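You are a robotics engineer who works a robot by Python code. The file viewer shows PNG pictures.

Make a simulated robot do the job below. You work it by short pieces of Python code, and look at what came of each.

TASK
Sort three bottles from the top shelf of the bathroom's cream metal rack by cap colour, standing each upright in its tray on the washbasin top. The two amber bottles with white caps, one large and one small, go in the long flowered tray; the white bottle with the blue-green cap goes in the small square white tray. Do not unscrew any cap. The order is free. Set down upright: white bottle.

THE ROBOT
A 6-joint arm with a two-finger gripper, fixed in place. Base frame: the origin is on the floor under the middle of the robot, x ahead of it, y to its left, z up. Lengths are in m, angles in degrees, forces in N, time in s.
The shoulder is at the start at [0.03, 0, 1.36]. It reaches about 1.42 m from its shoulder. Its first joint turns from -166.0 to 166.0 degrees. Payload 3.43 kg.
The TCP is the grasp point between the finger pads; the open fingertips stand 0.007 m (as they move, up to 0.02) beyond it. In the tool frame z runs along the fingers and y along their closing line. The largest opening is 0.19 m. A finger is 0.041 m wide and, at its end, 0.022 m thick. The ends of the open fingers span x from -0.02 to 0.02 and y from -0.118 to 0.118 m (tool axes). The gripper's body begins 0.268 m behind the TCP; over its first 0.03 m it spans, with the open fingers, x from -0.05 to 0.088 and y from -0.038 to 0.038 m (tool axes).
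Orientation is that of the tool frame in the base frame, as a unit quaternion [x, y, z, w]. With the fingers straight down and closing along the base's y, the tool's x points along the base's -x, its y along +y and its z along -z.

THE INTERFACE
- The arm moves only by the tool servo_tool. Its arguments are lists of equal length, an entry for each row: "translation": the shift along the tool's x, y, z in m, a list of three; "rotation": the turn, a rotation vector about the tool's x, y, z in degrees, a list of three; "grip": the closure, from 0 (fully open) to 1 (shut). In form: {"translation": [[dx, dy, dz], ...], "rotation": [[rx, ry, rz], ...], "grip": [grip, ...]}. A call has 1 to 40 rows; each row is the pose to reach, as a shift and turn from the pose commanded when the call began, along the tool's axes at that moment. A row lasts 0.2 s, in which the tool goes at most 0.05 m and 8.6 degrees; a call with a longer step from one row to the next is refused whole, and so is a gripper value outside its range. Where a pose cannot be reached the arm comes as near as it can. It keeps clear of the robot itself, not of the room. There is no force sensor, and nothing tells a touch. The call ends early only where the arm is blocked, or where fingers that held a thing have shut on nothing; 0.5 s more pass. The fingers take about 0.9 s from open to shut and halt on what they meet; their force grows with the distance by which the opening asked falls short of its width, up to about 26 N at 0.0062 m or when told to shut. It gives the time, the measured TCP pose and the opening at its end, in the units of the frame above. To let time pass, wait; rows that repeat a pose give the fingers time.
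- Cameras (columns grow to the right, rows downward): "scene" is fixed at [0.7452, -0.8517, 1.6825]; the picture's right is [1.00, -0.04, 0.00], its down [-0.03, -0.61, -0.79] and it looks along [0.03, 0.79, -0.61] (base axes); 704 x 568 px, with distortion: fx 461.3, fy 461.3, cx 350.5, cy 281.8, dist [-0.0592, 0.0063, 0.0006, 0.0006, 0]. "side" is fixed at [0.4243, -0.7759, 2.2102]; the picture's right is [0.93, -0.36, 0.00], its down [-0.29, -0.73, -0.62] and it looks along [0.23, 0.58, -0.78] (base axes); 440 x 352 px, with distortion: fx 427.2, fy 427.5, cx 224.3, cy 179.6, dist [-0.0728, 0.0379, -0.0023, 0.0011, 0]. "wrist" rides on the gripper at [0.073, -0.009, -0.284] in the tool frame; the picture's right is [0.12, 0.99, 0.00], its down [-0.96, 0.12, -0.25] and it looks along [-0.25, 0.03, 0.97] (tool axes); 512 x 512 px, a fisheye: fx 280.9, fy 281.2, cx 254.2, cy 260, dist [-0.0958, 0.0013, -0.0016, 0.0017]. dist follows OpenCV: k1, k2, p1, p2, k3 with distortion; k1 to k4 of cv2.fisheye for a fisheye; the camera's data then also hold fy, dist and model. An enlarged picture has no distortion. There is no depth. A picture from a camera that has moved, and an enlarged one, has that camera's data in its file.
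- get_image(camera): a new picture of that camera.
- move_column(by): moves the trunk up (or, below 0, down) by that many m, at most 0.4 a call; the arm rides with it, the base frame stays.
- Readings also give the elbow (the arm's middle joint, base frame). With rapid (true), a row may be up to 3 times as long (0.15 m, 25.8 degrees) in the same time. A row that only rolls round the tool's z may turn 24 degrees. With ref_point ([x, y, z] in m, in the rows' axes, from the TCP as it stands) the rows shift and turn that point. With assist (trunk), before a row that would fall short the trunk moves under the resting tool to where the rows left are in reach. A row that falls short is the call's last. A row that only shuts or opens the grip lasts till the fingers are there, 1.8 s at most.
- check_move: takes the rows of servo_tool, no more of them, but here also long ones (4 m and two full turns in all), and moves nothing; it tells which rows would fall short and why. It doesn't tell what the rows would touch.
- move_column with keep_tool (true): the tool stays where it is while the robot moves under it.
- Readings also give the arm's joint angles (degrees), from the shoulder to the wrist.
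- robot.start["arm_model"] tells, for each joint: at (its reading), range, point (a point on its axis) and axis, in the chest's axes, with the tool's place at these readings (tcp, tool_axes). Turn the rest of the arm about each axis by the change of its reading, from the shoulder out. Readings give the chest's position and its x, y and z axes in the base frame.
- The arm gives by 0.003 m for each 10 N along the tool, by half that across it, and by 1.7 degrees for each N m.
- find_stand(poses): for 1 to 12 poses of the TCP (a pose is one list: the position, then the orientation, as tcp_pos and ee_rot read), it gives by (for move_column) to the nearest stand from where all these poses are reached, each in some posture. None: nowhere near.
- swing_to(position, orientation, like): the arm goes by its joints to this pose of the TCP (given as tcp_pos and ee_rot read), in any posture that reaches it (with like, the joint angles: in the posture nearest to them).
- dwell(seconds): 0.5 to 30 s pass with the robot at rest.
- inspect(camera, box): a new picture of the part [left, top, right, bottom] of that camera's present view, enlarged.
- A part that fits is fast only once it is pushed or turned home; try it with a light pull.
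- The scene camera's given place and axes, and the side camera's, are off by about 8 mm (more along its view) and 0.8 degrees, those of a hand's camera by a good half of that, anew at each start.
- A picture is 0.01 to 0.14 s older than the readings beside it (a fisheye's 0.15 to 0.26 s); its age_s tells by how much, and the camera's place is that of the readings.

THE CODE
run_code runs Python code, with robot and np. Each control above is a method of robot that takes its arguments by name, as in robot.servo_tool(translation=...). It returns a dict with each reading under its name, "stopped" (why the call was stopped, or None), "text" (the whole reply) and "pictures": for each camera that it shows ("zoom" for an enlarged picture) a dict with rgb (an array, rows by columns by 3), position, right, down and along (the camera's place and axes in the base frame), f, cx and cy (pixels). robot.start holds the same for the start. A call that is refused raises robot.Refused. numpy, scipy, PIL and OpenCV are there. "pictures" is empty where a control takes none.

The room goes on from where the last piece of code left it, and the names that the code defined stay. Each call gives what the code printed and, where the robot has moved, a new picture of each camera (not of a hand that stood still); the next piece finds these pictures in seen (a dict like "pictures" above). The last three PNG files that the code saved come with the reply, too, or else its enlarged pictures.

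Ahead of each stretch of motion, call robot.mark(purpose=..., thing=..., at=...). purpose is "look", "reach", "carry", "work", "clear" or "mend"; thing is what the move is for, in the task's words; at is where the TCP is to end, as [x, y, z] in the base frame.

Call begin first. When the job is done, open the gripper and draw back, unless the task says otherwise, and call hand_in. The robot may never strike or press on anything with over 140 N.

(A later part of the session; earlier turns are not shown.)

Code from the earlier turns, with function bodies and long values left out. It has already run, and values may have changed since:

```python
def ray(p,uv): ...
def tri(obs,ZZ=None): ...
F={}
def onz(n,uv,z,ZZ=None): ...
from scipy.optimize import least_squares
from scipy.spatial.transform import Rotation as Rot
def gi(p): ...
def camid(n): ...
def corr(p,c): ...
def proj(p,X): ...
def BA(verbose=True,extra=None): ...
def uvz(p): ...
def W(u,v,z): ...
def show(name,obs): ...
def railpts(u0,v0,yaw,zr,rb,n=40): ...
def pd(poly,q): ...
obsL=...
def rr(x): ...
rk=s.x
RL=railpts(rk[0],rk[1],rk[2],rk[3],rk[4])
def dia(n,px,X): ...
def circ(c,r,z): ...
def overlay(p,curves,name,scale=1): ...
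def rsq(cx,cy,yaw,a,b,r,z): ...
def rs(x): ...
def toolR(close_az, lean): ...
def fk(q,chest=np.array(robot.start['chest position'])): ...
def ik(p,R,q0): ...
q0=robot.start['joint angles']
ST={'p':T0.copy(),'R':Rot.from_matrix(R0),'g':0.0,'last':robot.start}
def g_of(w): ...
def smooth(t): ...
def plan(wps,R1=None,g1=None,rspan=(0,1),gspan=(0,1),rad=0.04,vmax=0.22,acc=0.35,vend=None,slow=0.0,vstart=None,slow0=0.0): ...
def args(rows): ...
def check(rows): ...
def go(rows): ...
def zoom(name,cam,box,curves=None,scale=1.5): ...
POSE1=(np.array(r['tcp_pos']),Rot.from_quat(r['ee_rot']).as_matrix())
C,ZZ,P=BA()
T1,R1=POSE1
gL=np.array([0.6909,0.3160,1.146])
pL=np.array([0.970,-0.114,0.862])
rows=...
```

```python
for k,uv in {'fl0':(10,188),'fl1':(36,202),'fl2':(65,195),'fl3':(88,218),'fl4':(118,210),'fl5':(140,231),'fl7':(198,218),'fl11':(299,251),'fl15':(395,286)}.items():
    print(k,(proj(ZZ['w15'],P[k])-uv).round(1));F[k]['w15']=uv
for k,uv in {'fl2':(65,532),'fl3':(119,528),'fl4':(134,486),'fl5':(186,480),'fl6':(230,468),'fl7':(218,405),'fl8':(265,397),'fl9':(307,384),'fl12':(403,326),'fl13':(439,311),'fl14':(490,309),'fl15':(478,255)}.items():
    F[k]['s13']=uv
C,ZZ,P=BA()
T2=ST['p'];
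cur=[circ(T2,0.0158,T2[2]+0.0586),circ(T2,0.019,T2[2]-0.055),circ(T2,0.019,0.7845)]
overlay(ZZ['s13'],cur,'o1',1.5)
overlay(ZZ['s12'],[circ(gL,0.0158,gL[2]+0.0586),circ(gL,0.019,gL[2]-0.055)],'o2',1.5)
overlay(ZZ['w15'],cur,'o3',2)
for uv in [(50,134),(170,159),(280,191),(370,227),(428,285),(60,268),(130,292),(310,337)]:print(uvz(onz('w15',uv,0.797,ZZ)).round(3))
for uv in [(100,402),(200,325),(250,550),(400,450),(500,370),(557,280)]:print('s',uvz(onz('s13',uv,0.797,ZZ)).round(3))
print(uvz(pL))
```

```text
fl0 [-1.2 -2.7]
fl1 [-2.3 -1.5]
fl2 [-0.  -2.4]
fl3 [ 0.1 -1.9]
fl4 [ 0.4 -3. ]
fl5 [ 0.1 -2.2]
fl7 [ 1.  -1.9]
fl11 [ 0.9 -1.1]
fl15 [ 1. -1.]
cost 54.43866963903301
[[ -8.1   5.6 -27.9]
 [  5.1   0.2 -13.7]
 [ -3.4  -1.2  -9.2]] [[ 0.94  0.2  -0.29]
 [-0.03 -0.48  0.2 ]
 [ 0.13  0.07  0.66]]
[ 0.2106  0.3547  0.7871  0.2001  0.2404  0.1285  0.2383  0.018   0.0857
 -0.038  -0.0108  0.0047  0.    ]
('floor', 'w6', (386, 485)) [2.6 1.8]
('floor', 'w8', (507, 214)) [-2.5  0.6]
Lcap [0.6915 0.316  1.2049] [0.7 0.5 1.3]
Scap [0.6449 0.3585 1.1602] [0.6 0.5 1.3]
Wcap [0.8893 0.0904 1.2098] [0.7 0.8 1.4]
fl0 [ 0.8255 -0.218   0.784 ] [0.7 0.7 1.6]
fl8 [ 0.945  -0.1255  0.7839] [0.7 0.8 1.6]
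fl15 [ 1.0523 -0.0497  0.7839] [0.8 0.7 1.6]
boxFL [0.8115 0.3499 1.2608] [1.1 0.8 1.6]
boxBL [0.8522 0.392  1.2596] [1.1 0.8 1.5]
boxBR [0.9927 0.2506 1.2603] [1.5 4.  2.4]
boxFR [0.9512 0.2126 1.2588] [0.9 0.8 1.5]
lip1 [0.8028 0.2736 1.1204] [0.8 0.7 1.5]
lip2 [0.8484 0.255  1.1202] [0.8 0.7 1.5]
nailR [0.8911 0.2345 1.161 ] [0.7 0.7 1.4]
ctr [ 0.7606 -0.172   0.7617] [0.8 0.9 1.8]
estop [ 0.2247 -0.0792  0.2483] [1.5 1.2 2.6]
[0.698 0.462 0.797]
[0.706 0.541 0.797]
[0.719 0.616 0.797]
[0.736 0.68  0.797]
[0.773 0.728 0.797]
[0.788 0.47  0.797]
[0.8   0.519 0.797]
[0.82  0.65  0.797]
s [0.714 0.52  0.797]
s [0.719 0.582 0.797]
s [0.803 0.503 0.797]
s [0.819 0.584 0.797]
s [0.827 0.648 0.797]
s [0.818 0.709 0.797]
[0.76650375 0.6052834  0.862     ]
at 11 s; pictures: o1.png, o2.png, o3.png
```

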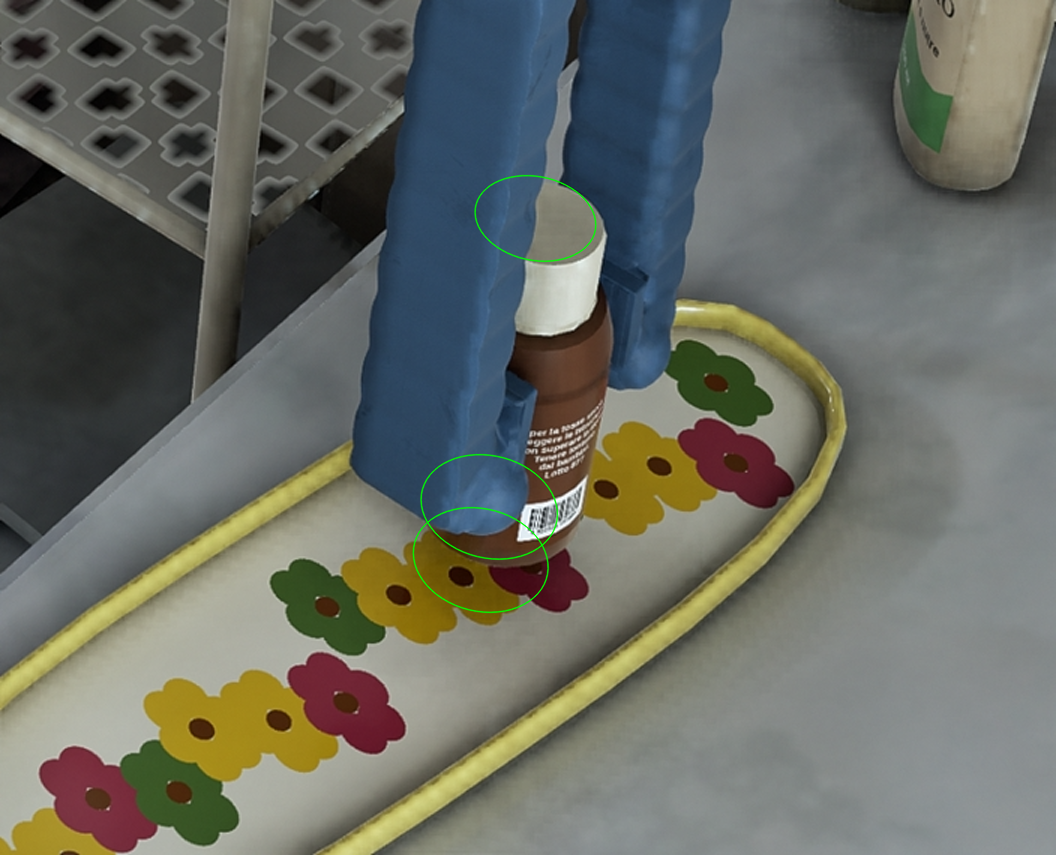

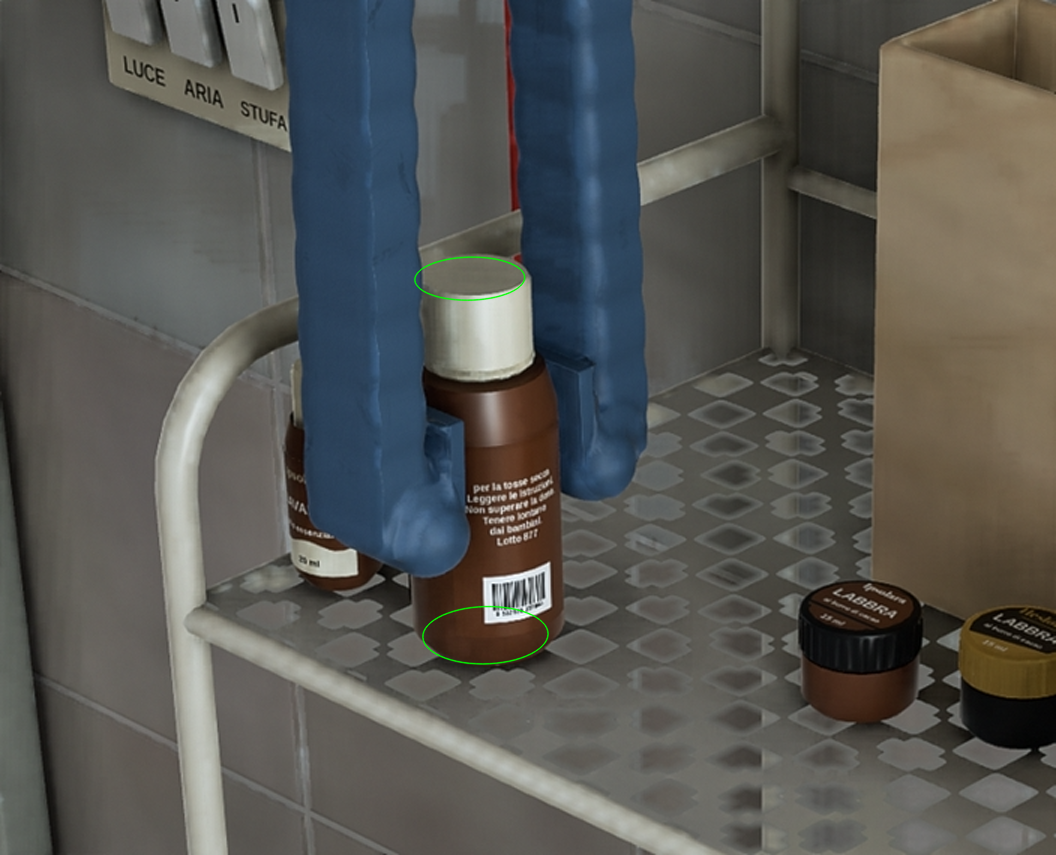

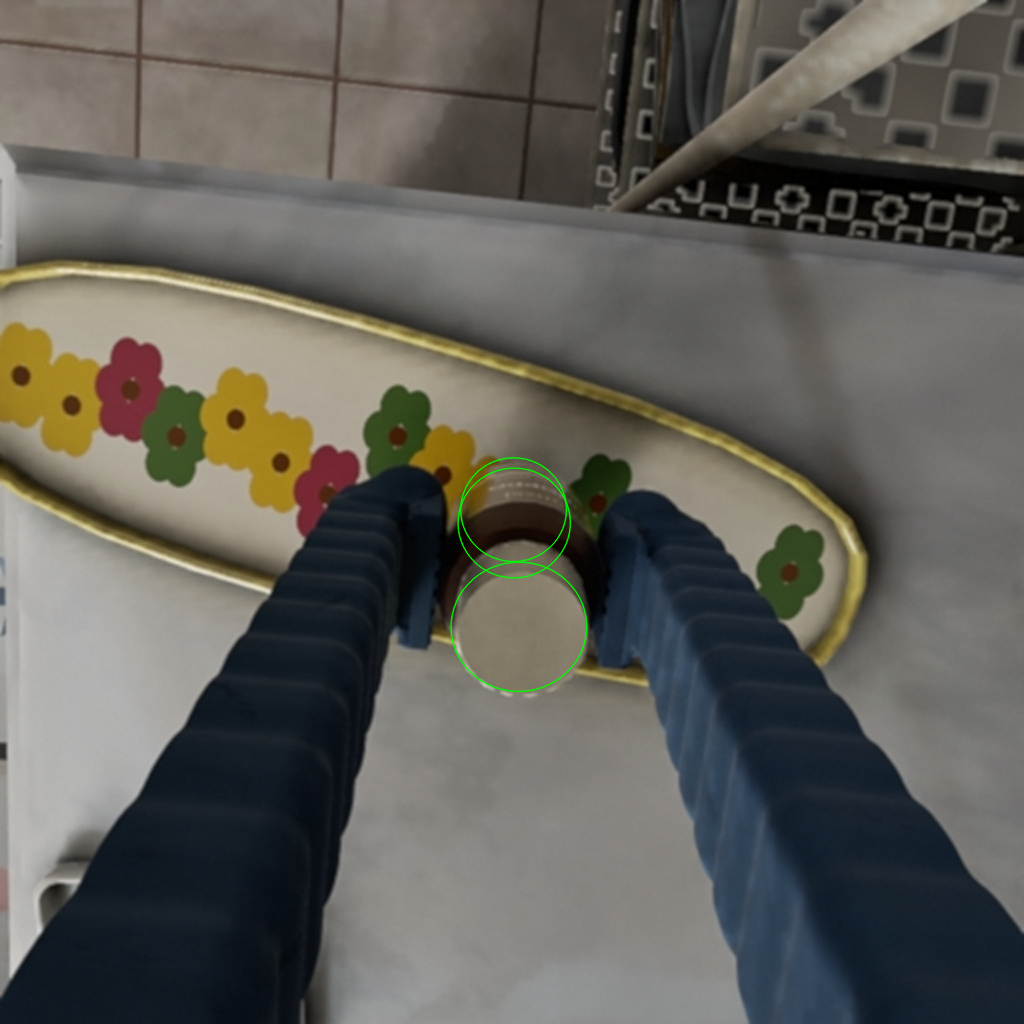

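```python
pL=np.array([0.971,-0.115,0.838])
rows=plan([pL],vmax=0.05,acc=0.15)
robot.mark(purpose='carry',thing='large amber bottle',at=pL.tolist())
r=go(rows)
zoom('w16','wrist',[195,190,325,320])
zoom('s14','scene',[405,340,470,405]);
```

```text
time: 11.7
tcp_pos: [0.971, -0.1163, 0.843]
ee_rot: [0.383, 0.924, -0.001, 0.0]
width: 0.0445
joint angles: [6.9, 75.5, 0.0, 48.0, -0.1, 56.4, 38.1]
elbow: [0.5868, -0.069, 1.4583]
joints allow a turn about the tool's z of: [130.0, -210.0]
trunk travel left (down, up): [-0.337, 0.103]
chest position: [0.0016, -0.0011, 1.3584]
chest axes: [[1.0, 0.0, -0.0007], [0.0, 1.0, 0.0], [0.0007, 0.0, 1.0]]
stopped: None err mm [ 0.  -1.3  5. ] deg [-0.11  0.04 -0.03]
at 12 s; pictures: scene, wrist, side, w16.png, s14.png
```

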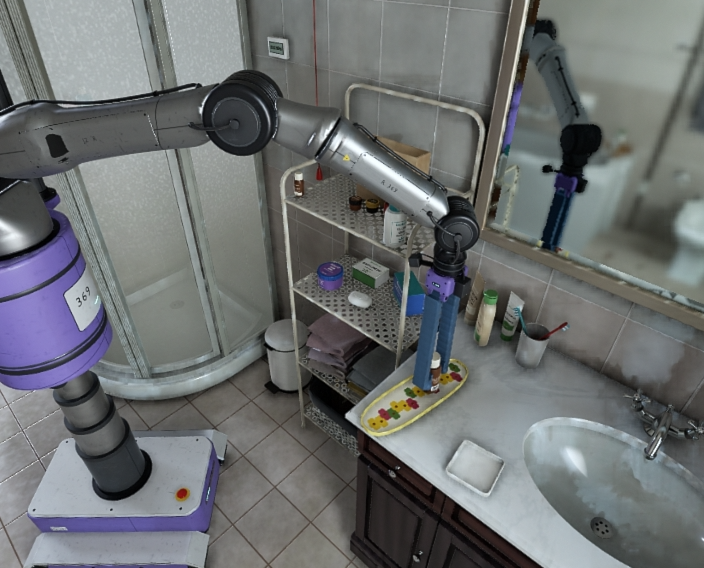

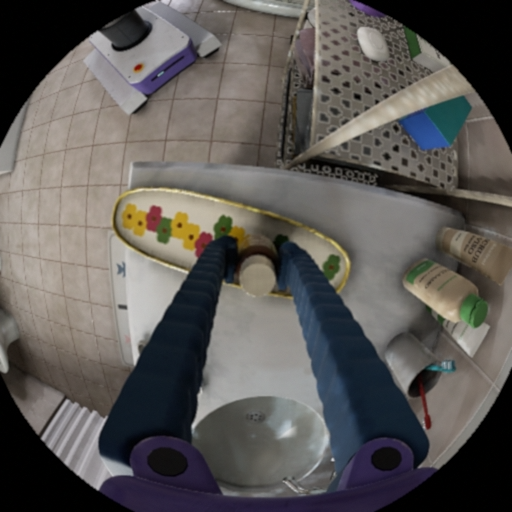

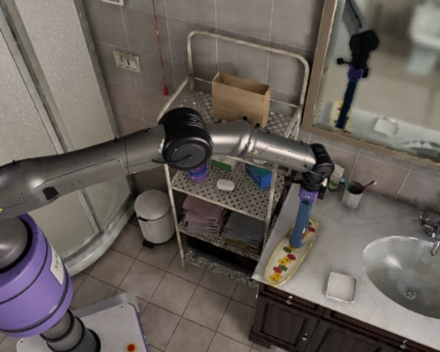

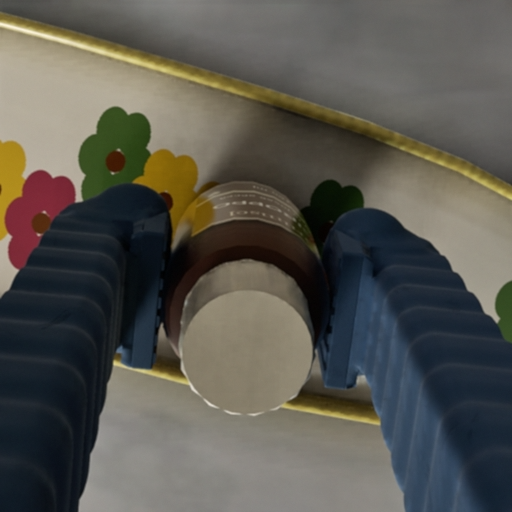

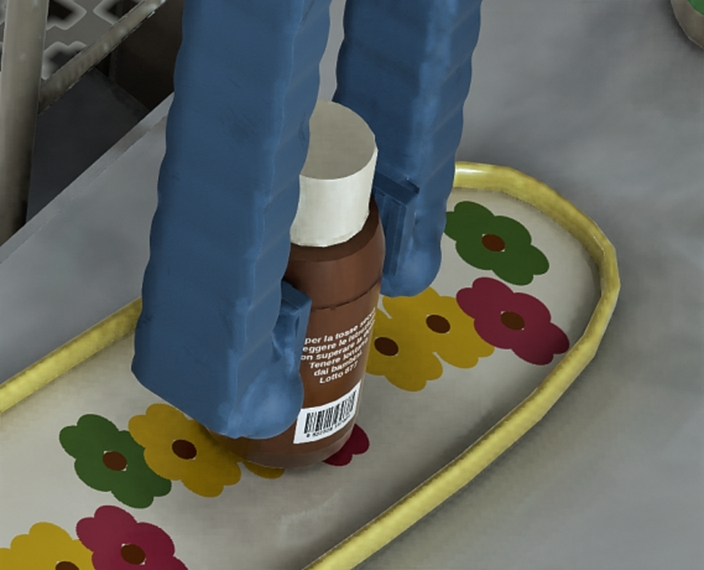

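```python
def release(w,up=0.0):
    p=ST['p']+[0,0,up];rows=[]
    if up: rows.append((p,ST['R'],g_of(ST['last']['width']+0.002)))
    rows.append((p,ST['R'],g_of(w)));return rows
def chain(rows,*a,**k):
    sv=dict(ST);ST['p'],ST['R'],ST['g']=rows[-1]
    try: more=plan(*a,**k)
    finally: ST.update(sv)
    return rows+more
gS=W(0.2025,0.7093,1.122)
rows=chain(release(0.072,0.004),[pL+[0,0,0.11]],vmax=0.2,acc=0.5)
robot.mark(purpose='clear',thing='large amber bottle',at=(pL+[0,0,0.11]).tolist())
r=go(rows)
if r['stopped'] is None:
    rows=plan([W(0.60,0.555,1.07),W(0.35,0.59,1.225),W(0.275,0.7093,1.225),W(0.238,0.7093,1.187)],toolR(45,25),g_of(0.058),rspan=(0.15,0.85),gspan=(0.2,0.7),rad=[0.1,0.08,0.04],vmax=0.24,acc=0.45)
    c=check(rows)
    robot.mark(purpose='reach',thing='small amber bottle',at=gS.tolist())
    r=go(rows)
zoom('w17','wrist',[195,180,325,310])
zoom('s15','scene',[270,135,370,225]);zoom('s16','scene',[405,340,470,405]);
```

```text
time: 13.8
tcp_pos: [0.9721, -0.1145, 0.9488]
ee_rot: [0.383, 0.924, -0.002, -0.001]
width: 0.0716
joint angles: [6.9, 68.3, 0.0, 49.6, -0.1, 62.1, 38.1]
elbow: [0.5719, -0.0649, 1.5268]
joints allow a turn about the tool's z of: [130.0, -210.0]
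trunk travel left (down, up): [-0.337, 0.103]
chest position: [0.0016, -0.0008, 1.3578]
chest axes: [[1.0, 0.0, -0.0013], [0.0, 1.0, 0.0], [0.0013, 0.0, 1.0]]
stopped: None err mm [1.1 0.5 0.8] deg [-0.17  0.19 -0.03]
17 rows; every row is in reach
time: 17.6
tcp_pos: [0.6684, 0.3326, 1.1883]
ee_rot: [0.371, 0.903, 0.08, -0.201]
width: 0.0583
joint angles: [-15.4, 40.7, 0.0, 82.2, 22.6, 71.6, 50.2]
elbow: [0.4247, 0.1088, 1.7619]
joints allow a turn about the tool's z of: [120.0, -220.0]
trunk travel left (down, up): [-0.337, 0.103]
chest position: [0.001, 0.0002, 1.3577]
chest axes: [[1.0, 0.0, -0.0009], [0.0, 1.0, -0.0001], [0.0009, 0.0001, 1.0]]
stopped: None err mm [-1.4 -0.7  1.3] deg [-0.2   0.18  0.39]
at 18 s; pictures: scene, wrist, side, w17.png, s15.png, s16.png
```

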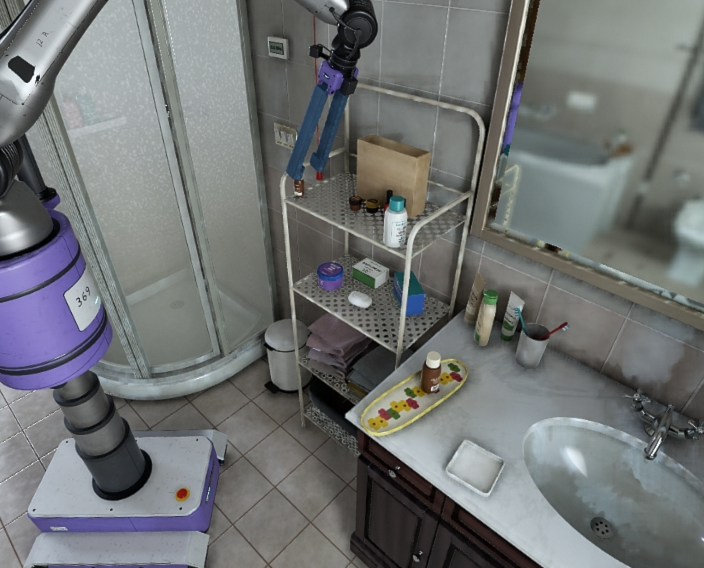

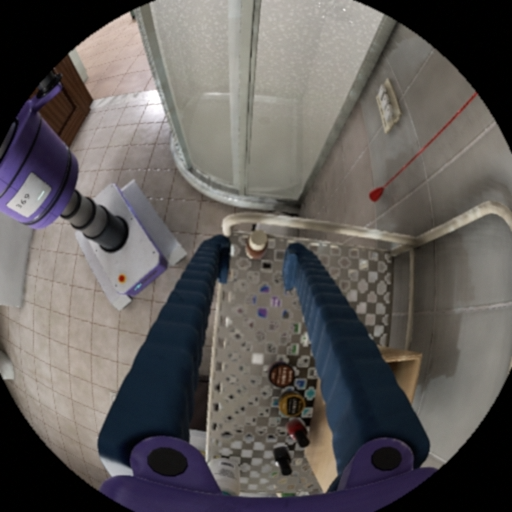

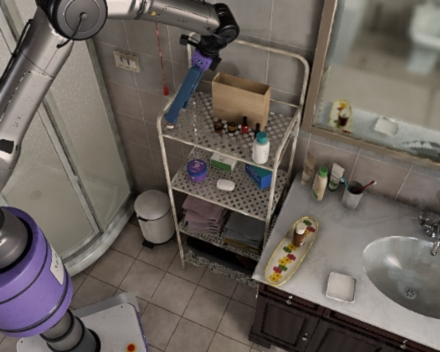

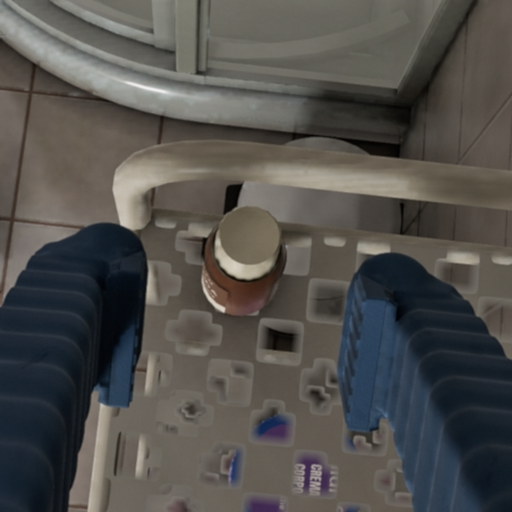

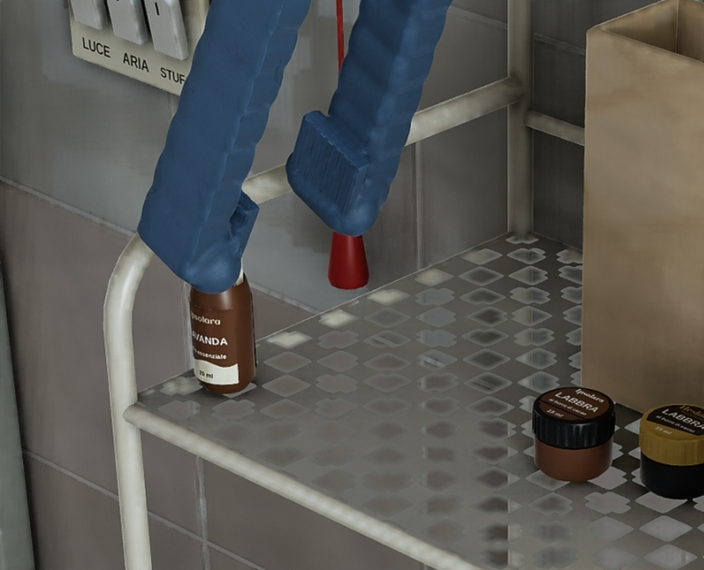

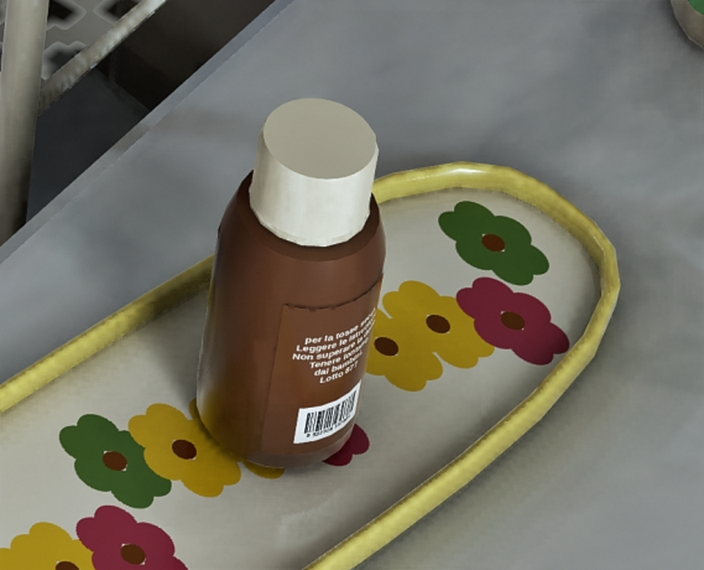

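```python
print(proj(ZZ['w17'],P['Scap']).round(1),'observed (248.5,235)')
show('Scap',{**F['Scap'],'w17':(248.5,235)})
show('Scap wrist only',{'w12':(247.5,137),'w14':(255.5,66),'w17':(248.5,235),'w2':(334,226)})
Rm=ST['R'].as_matrix()
def finger(p,R,w,s):
    return np.array([p+R@np.array([x,s*w/2,z]) for x,z in((0.0205,-0.07),(0.0205,0.0085),(0.0095,0.0195),(-0.0095,0.0195),(-0.0205,0.0085),(-0.0205,-0.07))])
cur=[RL,circ(P['Scap'],0.0103,P['Scap'][2]),circ(P['Scap'],0.012,1.09),finger(gS,Rm,0.05,1),finger(gS,Rm,0.05,-1)]
overlay(ZZ['w17'],cur,'o1',2);overlay(ZZ['s15'],cur,'o2',1.3)
print(uvz(onz('w17',(248.5,235),1.160,ZZ)).round(4),uvz(np.array(r['tcp_pos'])).round(4))
```

```text
[248.8 238.7] observed (248.5,235)
Scap [0.6446 0.3585 1.1603] uvz [0.2023 0.7093 1.1603] [0.2, 0.5, 0.3, 0.3, 0.6, 0.9]
Scap wrist only [0.6444 0.3586 1.1612] uvz [0.2021 0.7092 1.1612] [0.2, 0.8, 0.5, 0.4]
[0.2013 0.7093 1.16  ] [0.2374 0.7078 1.1883]
at 18 s; pictures: o1.png, o2.png
```

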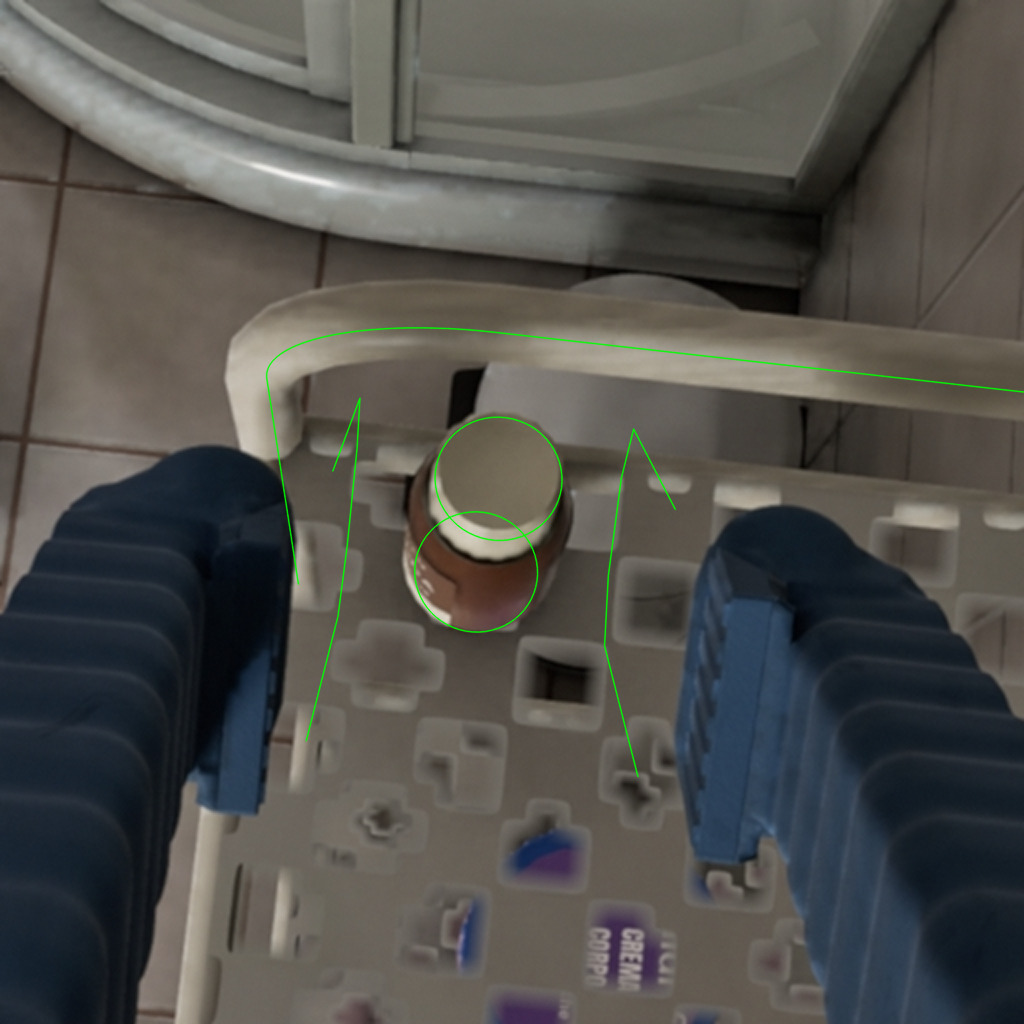

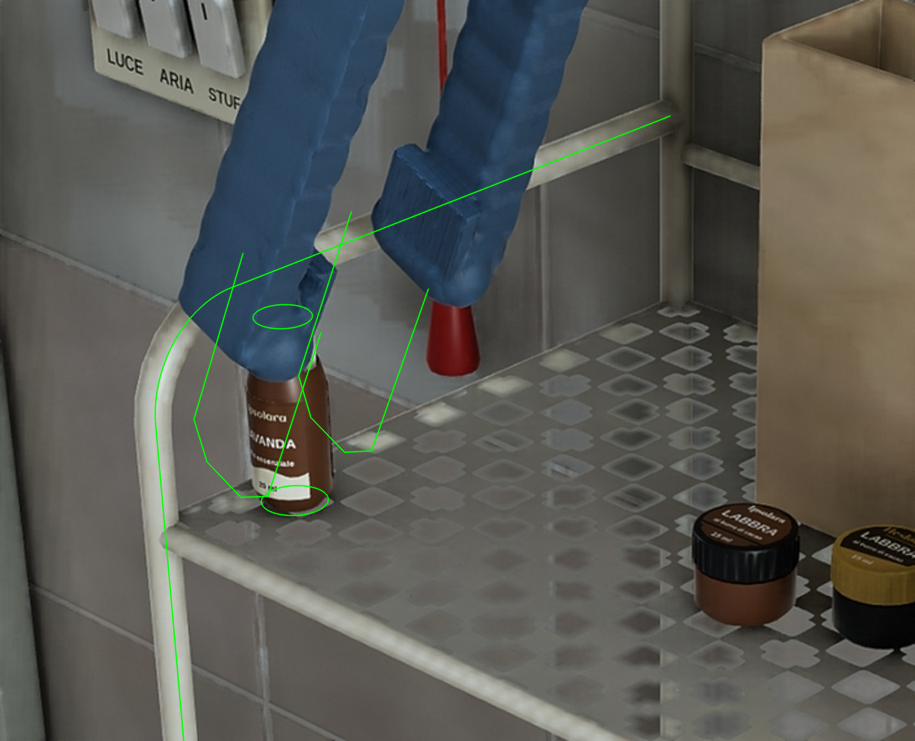

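```python
T1,R1=POSE1
def onplane_tool(n,uv,T,R,axis,val):
    o,d=ray(ZZ[n],uv);o=R.T@(o-T);d=R.T@d;return o+d*(val-o[axis])/d[axis]
for uv in [(155,232),(153,100)]:print('outer +x',[onplane_tool('s11',uv,T1,R1,0,x).round(4) for x in (0.014,0.017)])
for uv in [(207,258),(207,100)]:print('outer -x',[onplane_tool('s11',uv,T1,R1,0,x).round(4) for x in (-0.012,-0.015)])
for uv in [(238,272),(267,235)]:print('tip',[onplane_tool('s11',uv,T1,R1,1,y).round(4) for y in (-0.05,-0.055)])
Rg=toolR(45,0).as_matrix()
for uv in [(168,215),(130,184),(70,205),(50,222),(28,262),(5,295)]:print('w14',uv,[onplane_tool('w14',uv,gL,Rg,0,x).round(4) for x in (0.015,0.02)])
for uv in [(330,235),(368,209),(420,238),(445,262),(470,300),(500,345)]:print('w14',uv,[onplane_tool('w14',uv,gL,Rg,0,x).round(4) for x in (0.015,0.02)])
obsL.update({'w12':[(150,61),(250,68),(400,86),(500,98)],'w17':[(134,215),(131,185),(160,163),(220,160),(320,170),(480,188)],'s15':[(122,320),(128,420),(138,550)]})
s=least_squares(rr,rk,x_scale=0.01);rk=s.x;print(rk.round(4),rr(rk).round(1))
RL=railpts(rk[0],rk[1],rk[2],rk[3],rk[4]);RR=railpts(rk[0]+rk[5]*np.cos(rk[2]),rk[1]+rk[5]*np.sin(rk[2]),rk[2],rk[3],rk[4])
print('tube dia',38*((RL[90]-ZZ['w17']['position'])@ZZ['w17']['along'])/ZZ['w17']['f'])
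zoom('d11','side',[150,70,220,145]);zoom('s17','scene',[275,140,335,200]);
```

```text
outer +x [array([ 0.014 , -0.075 ,  0.0025]), array([ 0.017 , -0.0725,  0.004 ])]
outer +x [array([ 0.014 , -0.0705, -0.0513]), array([ 0.017, -0.068, -0.05 ])]
outer -x [array([-0.012 , -0.0702,  0.0079]), array([-0.015 , -0.0728,  0.0063])]
outer -x [array([-0.012 , -0.0645, -0.056 ]), array([-0.015 , -0.0671, -0.0573])]
tip [array([-0.0076, -0.05  ,  0.0212]), array([-0.0133, -0.055 ,  0.0181])]
tip [array([-0.0269, -0.05  , -0.    ]), array([-0.0325, -0.055 , -0.003 ])]
w14 (168, 215) [array([ 0.015 , -0.0223,  0.0135]), array([ 0.02  , -0.0213, -0.0115])]
w14 (130, 184) [array([ 0.015 , -0.0379,  0.0596]), array([ 0.02  , -0.0356,  0.0309])]
w14 (70, 205) [array([ 0.015 , -0.0513,  0.0127]), array([ 0.02  , -0.0479, -0.0121])]
w14 (50, 222) [array([ 0.015 , -0.0528, -0.0134]), array([ 0.02  , -0.0494, -0.0362])]
w14 (28, 262) [array([ 0.015 , -0.0504, -0.0585]), array([ 0.02  , -0.0471, -0.0776])]
w14 (5, 295) [array([ 0.015 , -0.0498, -0.0868]), array([ 0.02  , -0.0466, -0.1036])]
w14 (330, 235) [array([0.015 , 0.0259, 0.0095]), array([ 0.02  ,  0.0229, -0.0152])]
w14 (368, 209) [array([0.015 , 0.0437, 0.0608]), array([0.02  , 0.0393, 0.032 ])]
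w14 (420, 238) [array([0.015 , 0.0544, 0.0195]), array([ 0.02  ,  0.0492, -0.0059])]
w14 (445, 262) [array([ 0.015 ,  0.0561, -0.0108]), array([ 0.02  ,  0.0507, -0.0338])]
w14 (470, 300) [array([ 0.015 ,  0.0542, -0.0505]), array([ 0.02  ,  0.049 , -0.0702])]
w14 (500, 345) [array([ 0.015 ,  0.0527, -0.0856]), array([ 0.02  ,  0.0475, -0.1025])]
[1.7940e-01 6.6720e-01 2.0000e-04 1.1653e+00 3.8200e-02 4.5010e-01] [1.8 1.  1.9 0.8 3.6 0.4 1.2 1.  1.4 2.3 1.4 1.1 0.  0.8 1.1 0.9 1.6 1.2
 2.4 1.4 0.1 0.6 2.2 1.2 0.6 2.4 1.  3.3 2.2 2.7 2.9 4.2 1.4 0.2 2.3 0.6
 0.9 0.8 0.3 1.4 1.5 0.8 4.2 2.4 2.1]
tube dia 0.012333876288800167
at 18 s; pictures: d11.png, s17.png
```

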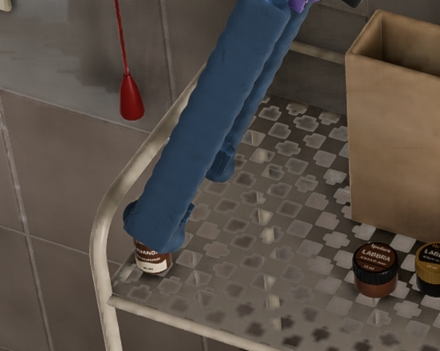

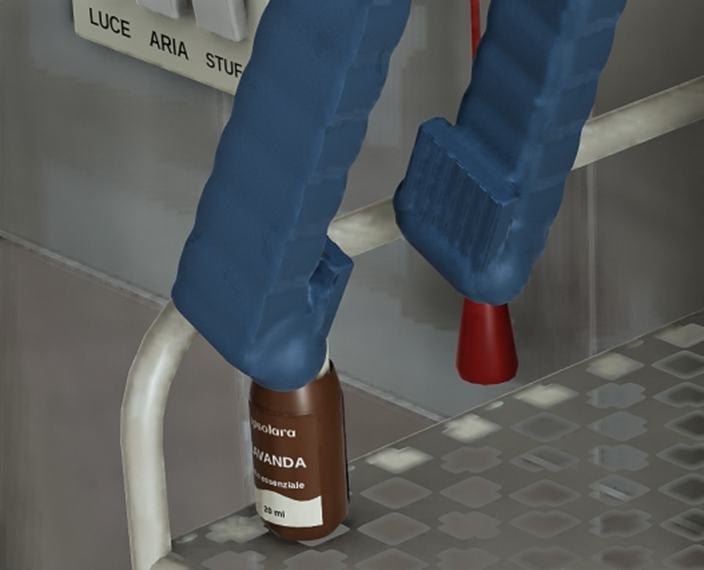

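```python
def sdbox(p,lo,hi):
    c=(np.array(lo)+hi)/2;h=(np.array(hi)-lo)/2;q=np.abs(p-c)-h
    return np.linalg.norm(np.maximum(q,0),axis=1)+np.minimum(q.max(1),0)
def fingerdist(pts,p,R,w):
    q=R.inv().apply(pts-p);out=[]
    for s in(-1,1):
        a=(w-0.028)/2/0.29
        y=s*q[:,1]-w/2;z=q[:,2]
        l=np.c_[q[:,0],y*np.cos(a)-z*np.sin(a),y*np.sin(a)+z*np.cos(a)]
        cap=np.linalg.norm(l-np.c_[np.clip(l[:,0],-0.011,0.011),np.full(len(l),0.011),np.full(len(l),0.009)],axis=1)-0.011
        out.append(min(cap.min(),sdbox(l,[-0.016,0.008,-0.27],[0.016,0.030,0.007]).min(),sdbox(l,[-0.018,0,-0.024],[0.018,0.007,0.011]).min()))
    return np.array(out)
RLd=railpts(rk[0],rk[1],rk[2],rk[3],rk[4],120)
sh=np.array([W(u,v,1.0915) for u in np.arange(0.17,0.27,0.003) for v in np.arange(0.66,0.77,0.003)])
S=W(0.2022,0.7092,0)
def gpose(az,ln,off,z):
    R=toolR(az,ln);d=np.array([np.cos(np.radians(az-90)),np.sin(np.radians(az-90)),0]);return S+d*off+[0,0,z],R
for az in(45,52,58,64):
    for ln in(25,32,40):
        for off in(0,0.003):
            p,R=gpose(az,ln,off,1.122)
            print(az,ln,off,'rail front/back',((fingerdist(RLd,p,R,0.044)-0.0063)*1000).round(1),'closed',((fingerdist(RLd,p,R,0.028)-0.0063)*1000).round(1),'shelf',(fingerdist(sh,p,R,0.044)*1000).round(1))
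```

```text
45 25 0 rail front/back [-4.6 15.4] closed [-0.9 15.4] shelf [7. 7.]
45 25 0.003 rail front/back [-2.2 17.8] closed [ 2.1 17.8] shelf [7. 7.]
45 32 0 rail front/back [-4.8 18. ] closed [-0.7 18. ] shelf [6.3 6.4]
45 32 0.003 rail front/back [-2.5 20.6] closed [ 2.3 20.6] shelf [6.3 6.4]
45 40 0 rail front/back [-4.8 21. ] closed [-0.2 21. ] shelf [5.8 5.9]
45 40 0.003 rail front/back [-2.6 23.3] closed [ 2.8 23.3] shelf [5.8 5.9]
52 25 0 rail front/back [-2.  11.1] closed [ 2.5 11.9] shelf [7.  7.1]
52 25 0.003 rail front/back [ 0.8 13.8] closed [ 4.7 14.6] shelf [7. 7.]
52 32 0 rail front/back [-2.3 14.7] closed [ 2.3 15.5] shelf [6.4 6.3]
52 32 0.003 rail front/back [ 0.5 17.3] closed [ 4.5 18. ] shelf [6.4 6.3]
52 40 0 rail front/back [-2.4 18.2] closed [ 2.2 18.9] shelf [5.8 5.9]
52 40 0.003 rail front/back [ 0.4 20.5] closed [ 4.4 21.2] shelf [5.8 5.8]
58 25 0 rail front/back [1.  6.3] closed [3.7 7.8] shelf [7. 7.]
58 25 0.003 rail front/back [3.9 9. ] closed [ 6.3 10.4] shelf [7. 7.]
58 32 0 rail front/back [ 0.7 10.2] closed [ 3.4 11.6] shelf [6.3 6.4]
58 32 0.003 rail front/back [ 3.6 12.7] closed [ 6.  14.1] shelf [6.3 6.3]
58 40 0 rail front/back [ 0.6 14.1] closed [ 3.3 15.4] shelf [5.8 5.8]
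58 40 0.003 rail front/back [ 3.6 16.4] closed [ 5.9 17.6] shelf [5.8 5.8]
64 25 0 rail front/back [4.4 1.7] closed [5.4 3.7] shelf [7. 7.]
64 25 0.003 rail front/back [7.4 4.2] closed [8.3 6.3] shelf [7. 7.]
64 32 0 rail front/back [4.1 5.7] closed [5.1 7.7] shelf [6.4 6.4]
64 32 0.003 rail front/back [7.1 8.2] closed [ 8.  10.2] shelf [6.3 6.4]
64 40 0 rail front/back [ 4. 10.] closed [ 5.  11.8] shelf [5.8 5.8]
64 40 0.003 rail front/back [ 7.  12.2] closed [ 7.9 14. ] shelf [5.8 5.8]
at 18 s; pictures: none, as the robot has not moved
```

```python
def bottlepts(c,prof):
    zz=np.arange(prof[0][0],prof[-1][0]+1e-9,0.002);rr_=np.interp(zz,[a for a,b in prof],[b for a,b in prof])
    return np.concatenate([circ(c,r_,z) for r_,z in zip(rr_,zz)])
BS=bottlepts(S,[(1.091,0.0145),(1.128,0.0145),(1.14,0.012),(1.141,0.0105),(1.161,0.0105)])
gS,RS=gpose(65,35,0.003,1.1225)
pre,_=gpose(65,35,0.032,1.148)
rowsS=plan([pre,gS],RS,g_of(0.043),rspan=(0,0.62),gspan=(0.1,0.9),rad=0.025,vmax=0.08,acc=0.2)
prev=(ST['p'],ST['R'],ST['g'])
for row in rowsS:
    for t in(0.5,1):
        p=prev[0]*(1-t)+row[0]*t;R=prev[1]*Rot.from_rotvec((prev[1].inv()*row[1]).as_rotvec()*t);w=0.19*(1-(prev[2]*(1-t)+row[2]*t))
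        print(uvz(p).round(3),round(w,3),'rail',((fingerdist(RLd,p,R,w)-0.0063)*1000).round(1),'bottle',(fingerdist(BS,p,R,w)*1000).round(1),'shelf',(fingerdist(sh,p,R,w)*1000).round(1))
    prev=row
c=check(rowsS)
print(ik(gS,RS,q0))
for az in(10,0,-10,-20):
    q,e=ik(np.array([0.895,-0.170,0.818]),toolR(az,35),q0);print(az,q.round(1),round(e,4),[j.round(3) for j in fk(q)[2][3:6]])
```

```text
[0.238 0.71  1.185] 0.058 rail [35.6 30.7] bottle [30.2 30.9] shelf [70.6 70.6]
[0.238 0.71  1.184] 0.058 rail [34.7 29.8] bottle [29.  30.3] shelf [69. 69.]
[0.237 0.712 1.179] 0.057 rail [33.1 26.5] bottle [26.2 27.8] shelf [64.3 64. ]
[0.236 0.713 1.174] 0.057 rail [31.8 23.7] bottle [23.2 25.2] shelf [59.5 59.1]
[0.235 0.714 1.169] 0.055 rail [31.4 20.2] bottle [20.8 22.2] shelf [54.4 53.8]
[0.234 0.715 1.164] 0.054 rail [31.5 17.5] bottle [19.2 19.9] shelf [49.2 48.6]
[0.233 0.716 1.159] 0.053 rail [31.2 14.8] bottle [18.4 17.9] shelf [44.  43.5]
[0.231 0.717 1.154] 0.051 rail [31.3 13.1] bottle [17.9 16.2] shelf [38.9 38.5]
[0.227 0.717 1.148] 0.05 rail [28.9 12.4] bottle [16.1 14.4] shelf [32.5 32.3]
[0.224 0.716 1.142] 0.048 rail [26.9 13. ] bottle [13.4 12.1] shelf [26.1 26.1]
[0.219 0.715 1.137] 0.046 rail [22.3 12.3] bottle [10.4  9.8] shelf [20.8 20.8]
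[0.214 0.714 1.131] 0.044 rail [17.6 11.6] bottle [8. 8.] shelf [15.4 15.4]
[0.211 0.712 1.128] 0.044 rail [13.9 10.6] bottle [7.5 7.5] shelf [12.1 12.1]
[0.207 0.711 1.125] 0.043 rail [10.1  9.6] bottle [7. 7.] shelf [8.8 8.8]
[0.206 0.711 1.124] 0.043 rail [8.8 9.2] bottle [7. 7.] shelf [7.7 7.7]
[0.205 0.71  1.122] 0.043 rail [7.6 8.9] bottle [7. 7.] shelf [6.6 6.6]
8 rows; every row is in reach
(array([-17.11858937,  53.89281064,   0.        ,  69.31392949,
        22.73215585,  84.714869  ,  34.30830503]), np.float64(3.2375816011627435e-16))
10 [24.1 97.   0.  10.5 28.4 92.7 52.3] 0.0051 [array([ 0.542, -0.228,  1.246]), array([ 0.674, -0.288,  1.248]), array([ 0.929, -0.401,  1.16 ])]
0 [25.3 86.   0.  37.2 32.3 75.9 51.3] 0.0 [array([ 0.547, -0.244,  1.355]), array([ 0.674, -0.304,  1.318]), array([ 0.895, -0.408,  1.158])]
-10 [26.2 80.1  0.  52.2 37.7 64.3 52. ] 0.0 [array([ 0.541, -0.251,  1.414]), array([ 0.66 , -0.309,  1.355]), array([ 0.854, -0.404,  1.158])]
-20 [26.7 75.9  0.  63.7 44.4 54.5 52.3] 0.0 [array([ 0.534, -0.253,  1.456]), array([ 0.644, -0.309,  1.381]), array([ 0.814, -0.394,  1.158])]
at 18 s; pictures: scene, wrist, side
```

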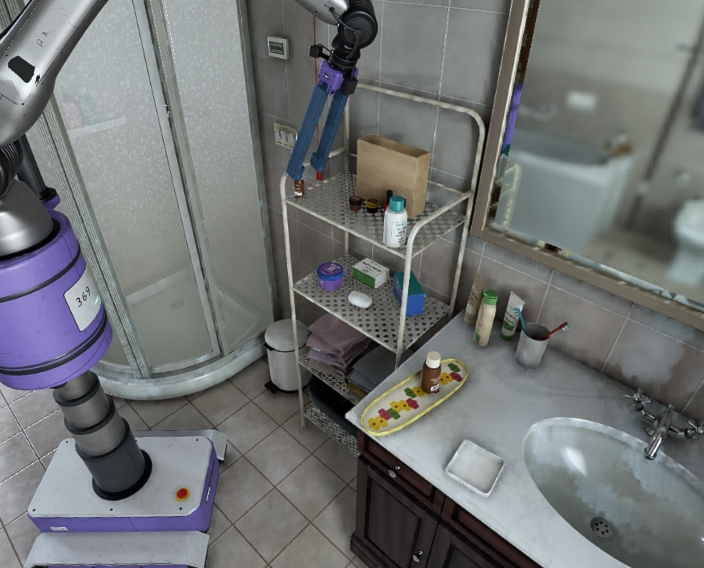

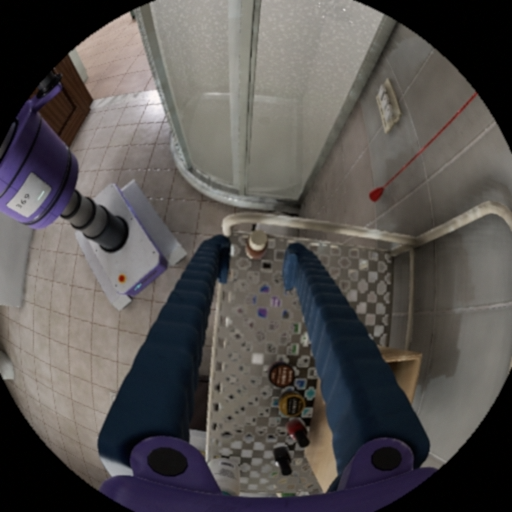

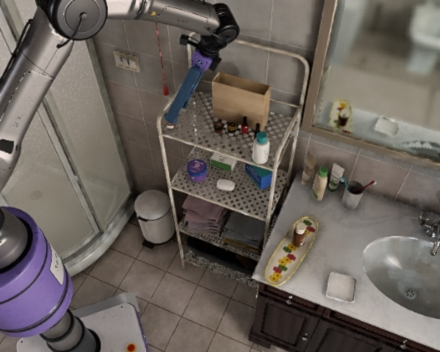

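```python
rowsS=plan([pre,gS],RS,g_of(0.043),rspan=(0,0.6),gspan=(0.1,0.85),rad=0.025,vmax=0.055,acc=0.15)
robot.mark(purpose='reach',thing='small amber bottle',at=gS.tolist())
r=go(rowsS)
zoom('w18','wrist',[205,200,315,310])
zoom('s18','scene',[275,150,335,210]);zoom('d12','side',[150,90,210,145]);
print(proj(ZZ['w18'],P['Scap']))
```

```text
time: 19.7
tcp_pos: [0.6466, 0.3562, 1.1236]
ee_rot: [0.205, 0.932, 0.064, -0.294]
width: 0.0433
joint angles: [-17.2, 53.5, 0.0, 69.4, 22.6, 84.9, 34.4]
elbow: [0.4915, 0.1437, 1.6637]
joints allow a turn about the tool's z of: [130.0, -200.0]
trunk travel left (down, up): [-0.337, 0.103]
chest position: [0.0013, 0.0002, 1.3576]
chest axes: [[1.0, 0.0, -0.0011], [0.0, 1.0, -0.0001], [0.0011, 0.0001, 1.0]]
stopped: None err mm [-0.6 -1.   1.1] deg [-0.06  0.03  0.21]
[256.63332472 222.23396489]
at 20 s; pictures: scene, wrist, side, w18.png, s18.png, d12.png
```

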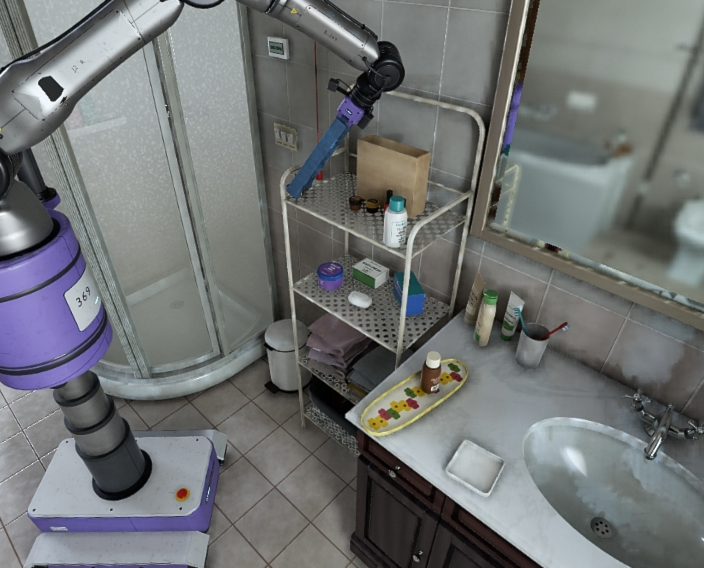

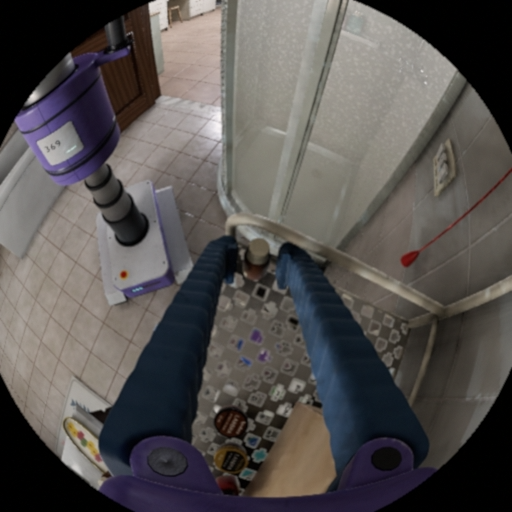

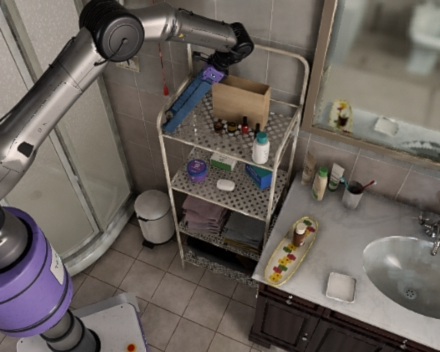

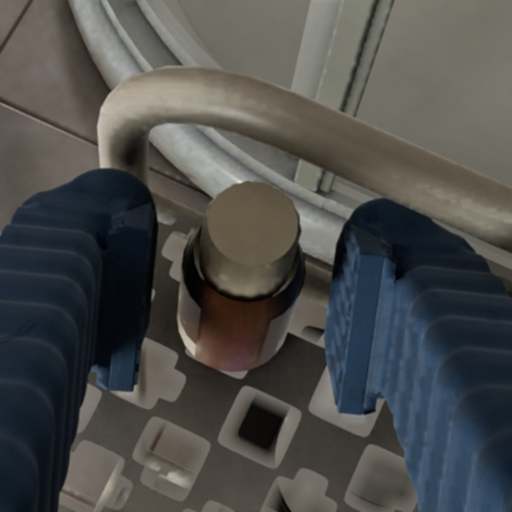

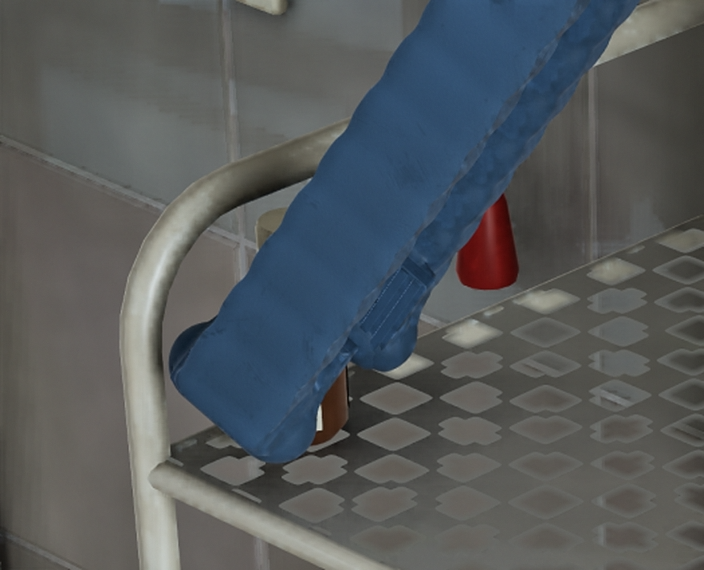

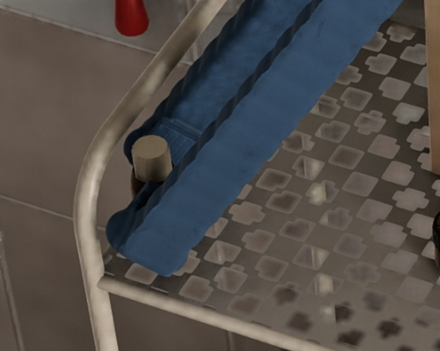

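```python
robot.mark(purpose='reach',thing='small amber bottle',at=gS.tolist())
r=go([(ST['p'],ST['R'],g_of(0.019))])
zoom('w19','wrist',[205,200,315,310]);
pS=W(0.7555,0.520,0.8205+0.02)
rows=plan([W(0.245,0.706,1.175),W(0.33,0.565,1.19),W(0.60,0.51,1.03),pS+[0,0,0.09],pS],toolR(-10,35),None,rspan=(0.06,0.8),rad=[0.03,0.08,0.1,0.06],vmax=0.2,acc=0.3)
BW=bottlepts(P['Wcap'],[(1.091,0.0275),(1.163,0.0275),(1.182,0.023),(1.183,0.017),(1.21,0.017)])
BL=bottlepts(pL,[(0.787,0.023),(0.853,0.023),(0.871,0.019),(0.872,0.0165),(0.902,0.0165)])
q=r['joint angles']
for p,R,g in rows:
    q,e=ik(p,R,q)
    axis=np.array([p-R.apply([0,0,t]) for t in np.linspace(0.268,0.42,8)])
    db=min(np.linalg.norm(np.r_[BW,RR]-a,axis=1).min() for a in axis)
    print(uvz(p).round(3),q.round(0),round(e,4),'rail',((fingerdist(np.r_[RLd,RR],p,R,0.028)-0.0063)*1000).round(0),'W',(fingerdist(BW,p,R,0.028)*1000).round(0),'L',(fingerdist(BL,p,R,0.05)*1000).round(0),'body axis',round(db,3))
```

```text
time: 20.8
tcp_pos: [0.6468, 0.3562, 1.1238]
ee_rot: [0.205, 0.931, 0.063, -0.296]
width: 0.0277
joint angles: [-17.2, 53.7, 0.0, 69.2, 22.6, 85.2, 34.5]
elbow: [0.4967, 0.1433, 1.6624]
joints allow a turn about the tool's z of: [130.0, -200.0]
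trunk travel left (down, up): [-0.337, 0.103]
chest position: [0.0012, 0.0002, 1.3577]
chest axes: [[1.0, 0.0, -0.001], [0.0, 1.0, 0.0], [0.001, 0.0, 1.0]]
stopped: None err mm [-0.4 -1.   1.3] deg [-0.12  0.3   0.24]
[0.208 0.71  1.127] [-17.  54.   0.  69.  23.  85.  34.] 0.0 rail [11. 11.] W [212. 246.] L [553. 590.] body axis 0.248
[0.219 0.709 1.14 ] [-16.  54.   0.  68.  22.  87.  34.] 0.0 rail [19. 12.] W [211. 244.] L [551. 587.] body axis 0.248
[0.236 0.705 1.162] [-15.  53.   0.  65.  22.  90.  35.] 0.0 rail [35. 18.] W [207. 238.] L [547. 580.] body axis 0.248
[0.259 0.682 1.178] [-13.  51.   0.  67.  21.  90.  33.] 0.0 rail [64. 42.] W [196. 219.] L [534. 563.] body axis 0.239
[0.279 0.649 1.181] [-10.  48.   0.  73.  21.  88.  32.] 0.0 rail [94. 66.] W [189. 197.] L [519. 541.] body axis 0.227
[0.3   0.617 1.184] [-7. 46.  0. 78. 21. 85. 32.] 0.0 rail [126.  95.] W [185. 181.] L [505. 520.] body axis 0.221
[0.326 0.588 1.181] [-3. 44.  0. 82. 22. 82. 32.] 0.0 rail [160. 130.] W [184. 162.] L [487. 492.] body axis 0.219
[0.356 0.566 1.171] [ 1. 44.  0. 84. 23. 80. 33.] 0.0 rail [191. 165.] W [183. 142.] L [462. 457.] body axis 0.217
[0.389 0.553 1.155] [ 5. 44.  0. 86. 25. 77. 34.] 0.0 rail [220. 194.] W [182. 125.] L [433. 418.] body axis 0.217
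[0.421 0.546 1.136] [ 8. 45.  0. 87. 27. 74. 36.] 0.0 rail [220. 168.] W [177. 116.] L [401. 377.] body axis 0.221
[0.454 0.54  1.116] [11. 46.  0. 87. 29. 71. 38.] 0.0 rail [209. 148.] W [170. 111.] L [368. 336.] body axis 0.231
[0.487 0.533 1.097] [14. 48.  0. 88. 32. 68. 40.] 0.0 rail [196. 136.] W [164. 106.] L [336. 295.] body axis 0.247
[0.52  0.526 1.078] [17. 49.  0. 88. 34. 65. 42.] 0.0 rail [186. 128.] W [153.  98.] L [304. 254.] body axis 0.265
[0.553 0.521 1.058] [19. 51.  0. 88. 36. 63. 44.] 0.0 rail [170. 113.] W [149. 104.] L [272. 216.] body axis 0.284
[0.585 0.517 1.038] [21. 52.  0. 86. 38. 61. 45.] 0.0 rail [154. 104.] W [152. 122.] L [239. 180.] body axis 0.296
[0.618 0.514 1.018] [23. 55.  0. 84. 40. 59. 47.] 0.0 rail [143. 106.] W [163. 145.] L [207. 145.] body axis 0.303
[0.651 0.514 0.997] [24. 58.  0. 80. 40. 59. 49.] 0.0 rail [138. 114.] W [178. 170.] L [175. 113.] body axis 0.311
[0.684 0.515 0.976] [24. 61.  0. 75. 40. 61. 51.] 0.0 rail [139. 125.] W [198. 197.] L [145.  84.] body axis 0.319
[0.716 0.517 0.955] [25. 66.  0. 67. 38. 63. 52.] 0.0 rail [146. 141.] W [222. 226.] L [116.  58.] body axis 0.329
[0.741 0.519 0.926] [26. 70.  0. 60. 37. 66. 54.] 0.0 rail [157. 159.] W [251. 258.] L [90. 34.] body axis 0.34
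[0.754 0.52  0.891] [26. 74.  0. 55. 37. 66. 54.] 0.0 rail [171. 175.] W [280. 287.] L [79. 26.] body axis 0.346
[0.755 0.52  0.863] [26. 77.  0. 54. 37. 66. 54.] 0.0 rail [182. 187.] W [298. 305.] L [72. 21.] body axis 0.347
[0.755 0.52  0.846] [26. 78.  0. 53. 37. 65. 53.] 0.0 rail [190. 195.] W [308. 316.] L [71. 20.] body axis 0.347
[0.755 0.52  0.84 ] [26. 79.  0. 52. 37. 65. 53.] 0.0 rail [193. 197.] W [311. 320.] L [71. 20.] body axis 0.347
at 21 s; pictures: scene, wrist, side, w19.png
```

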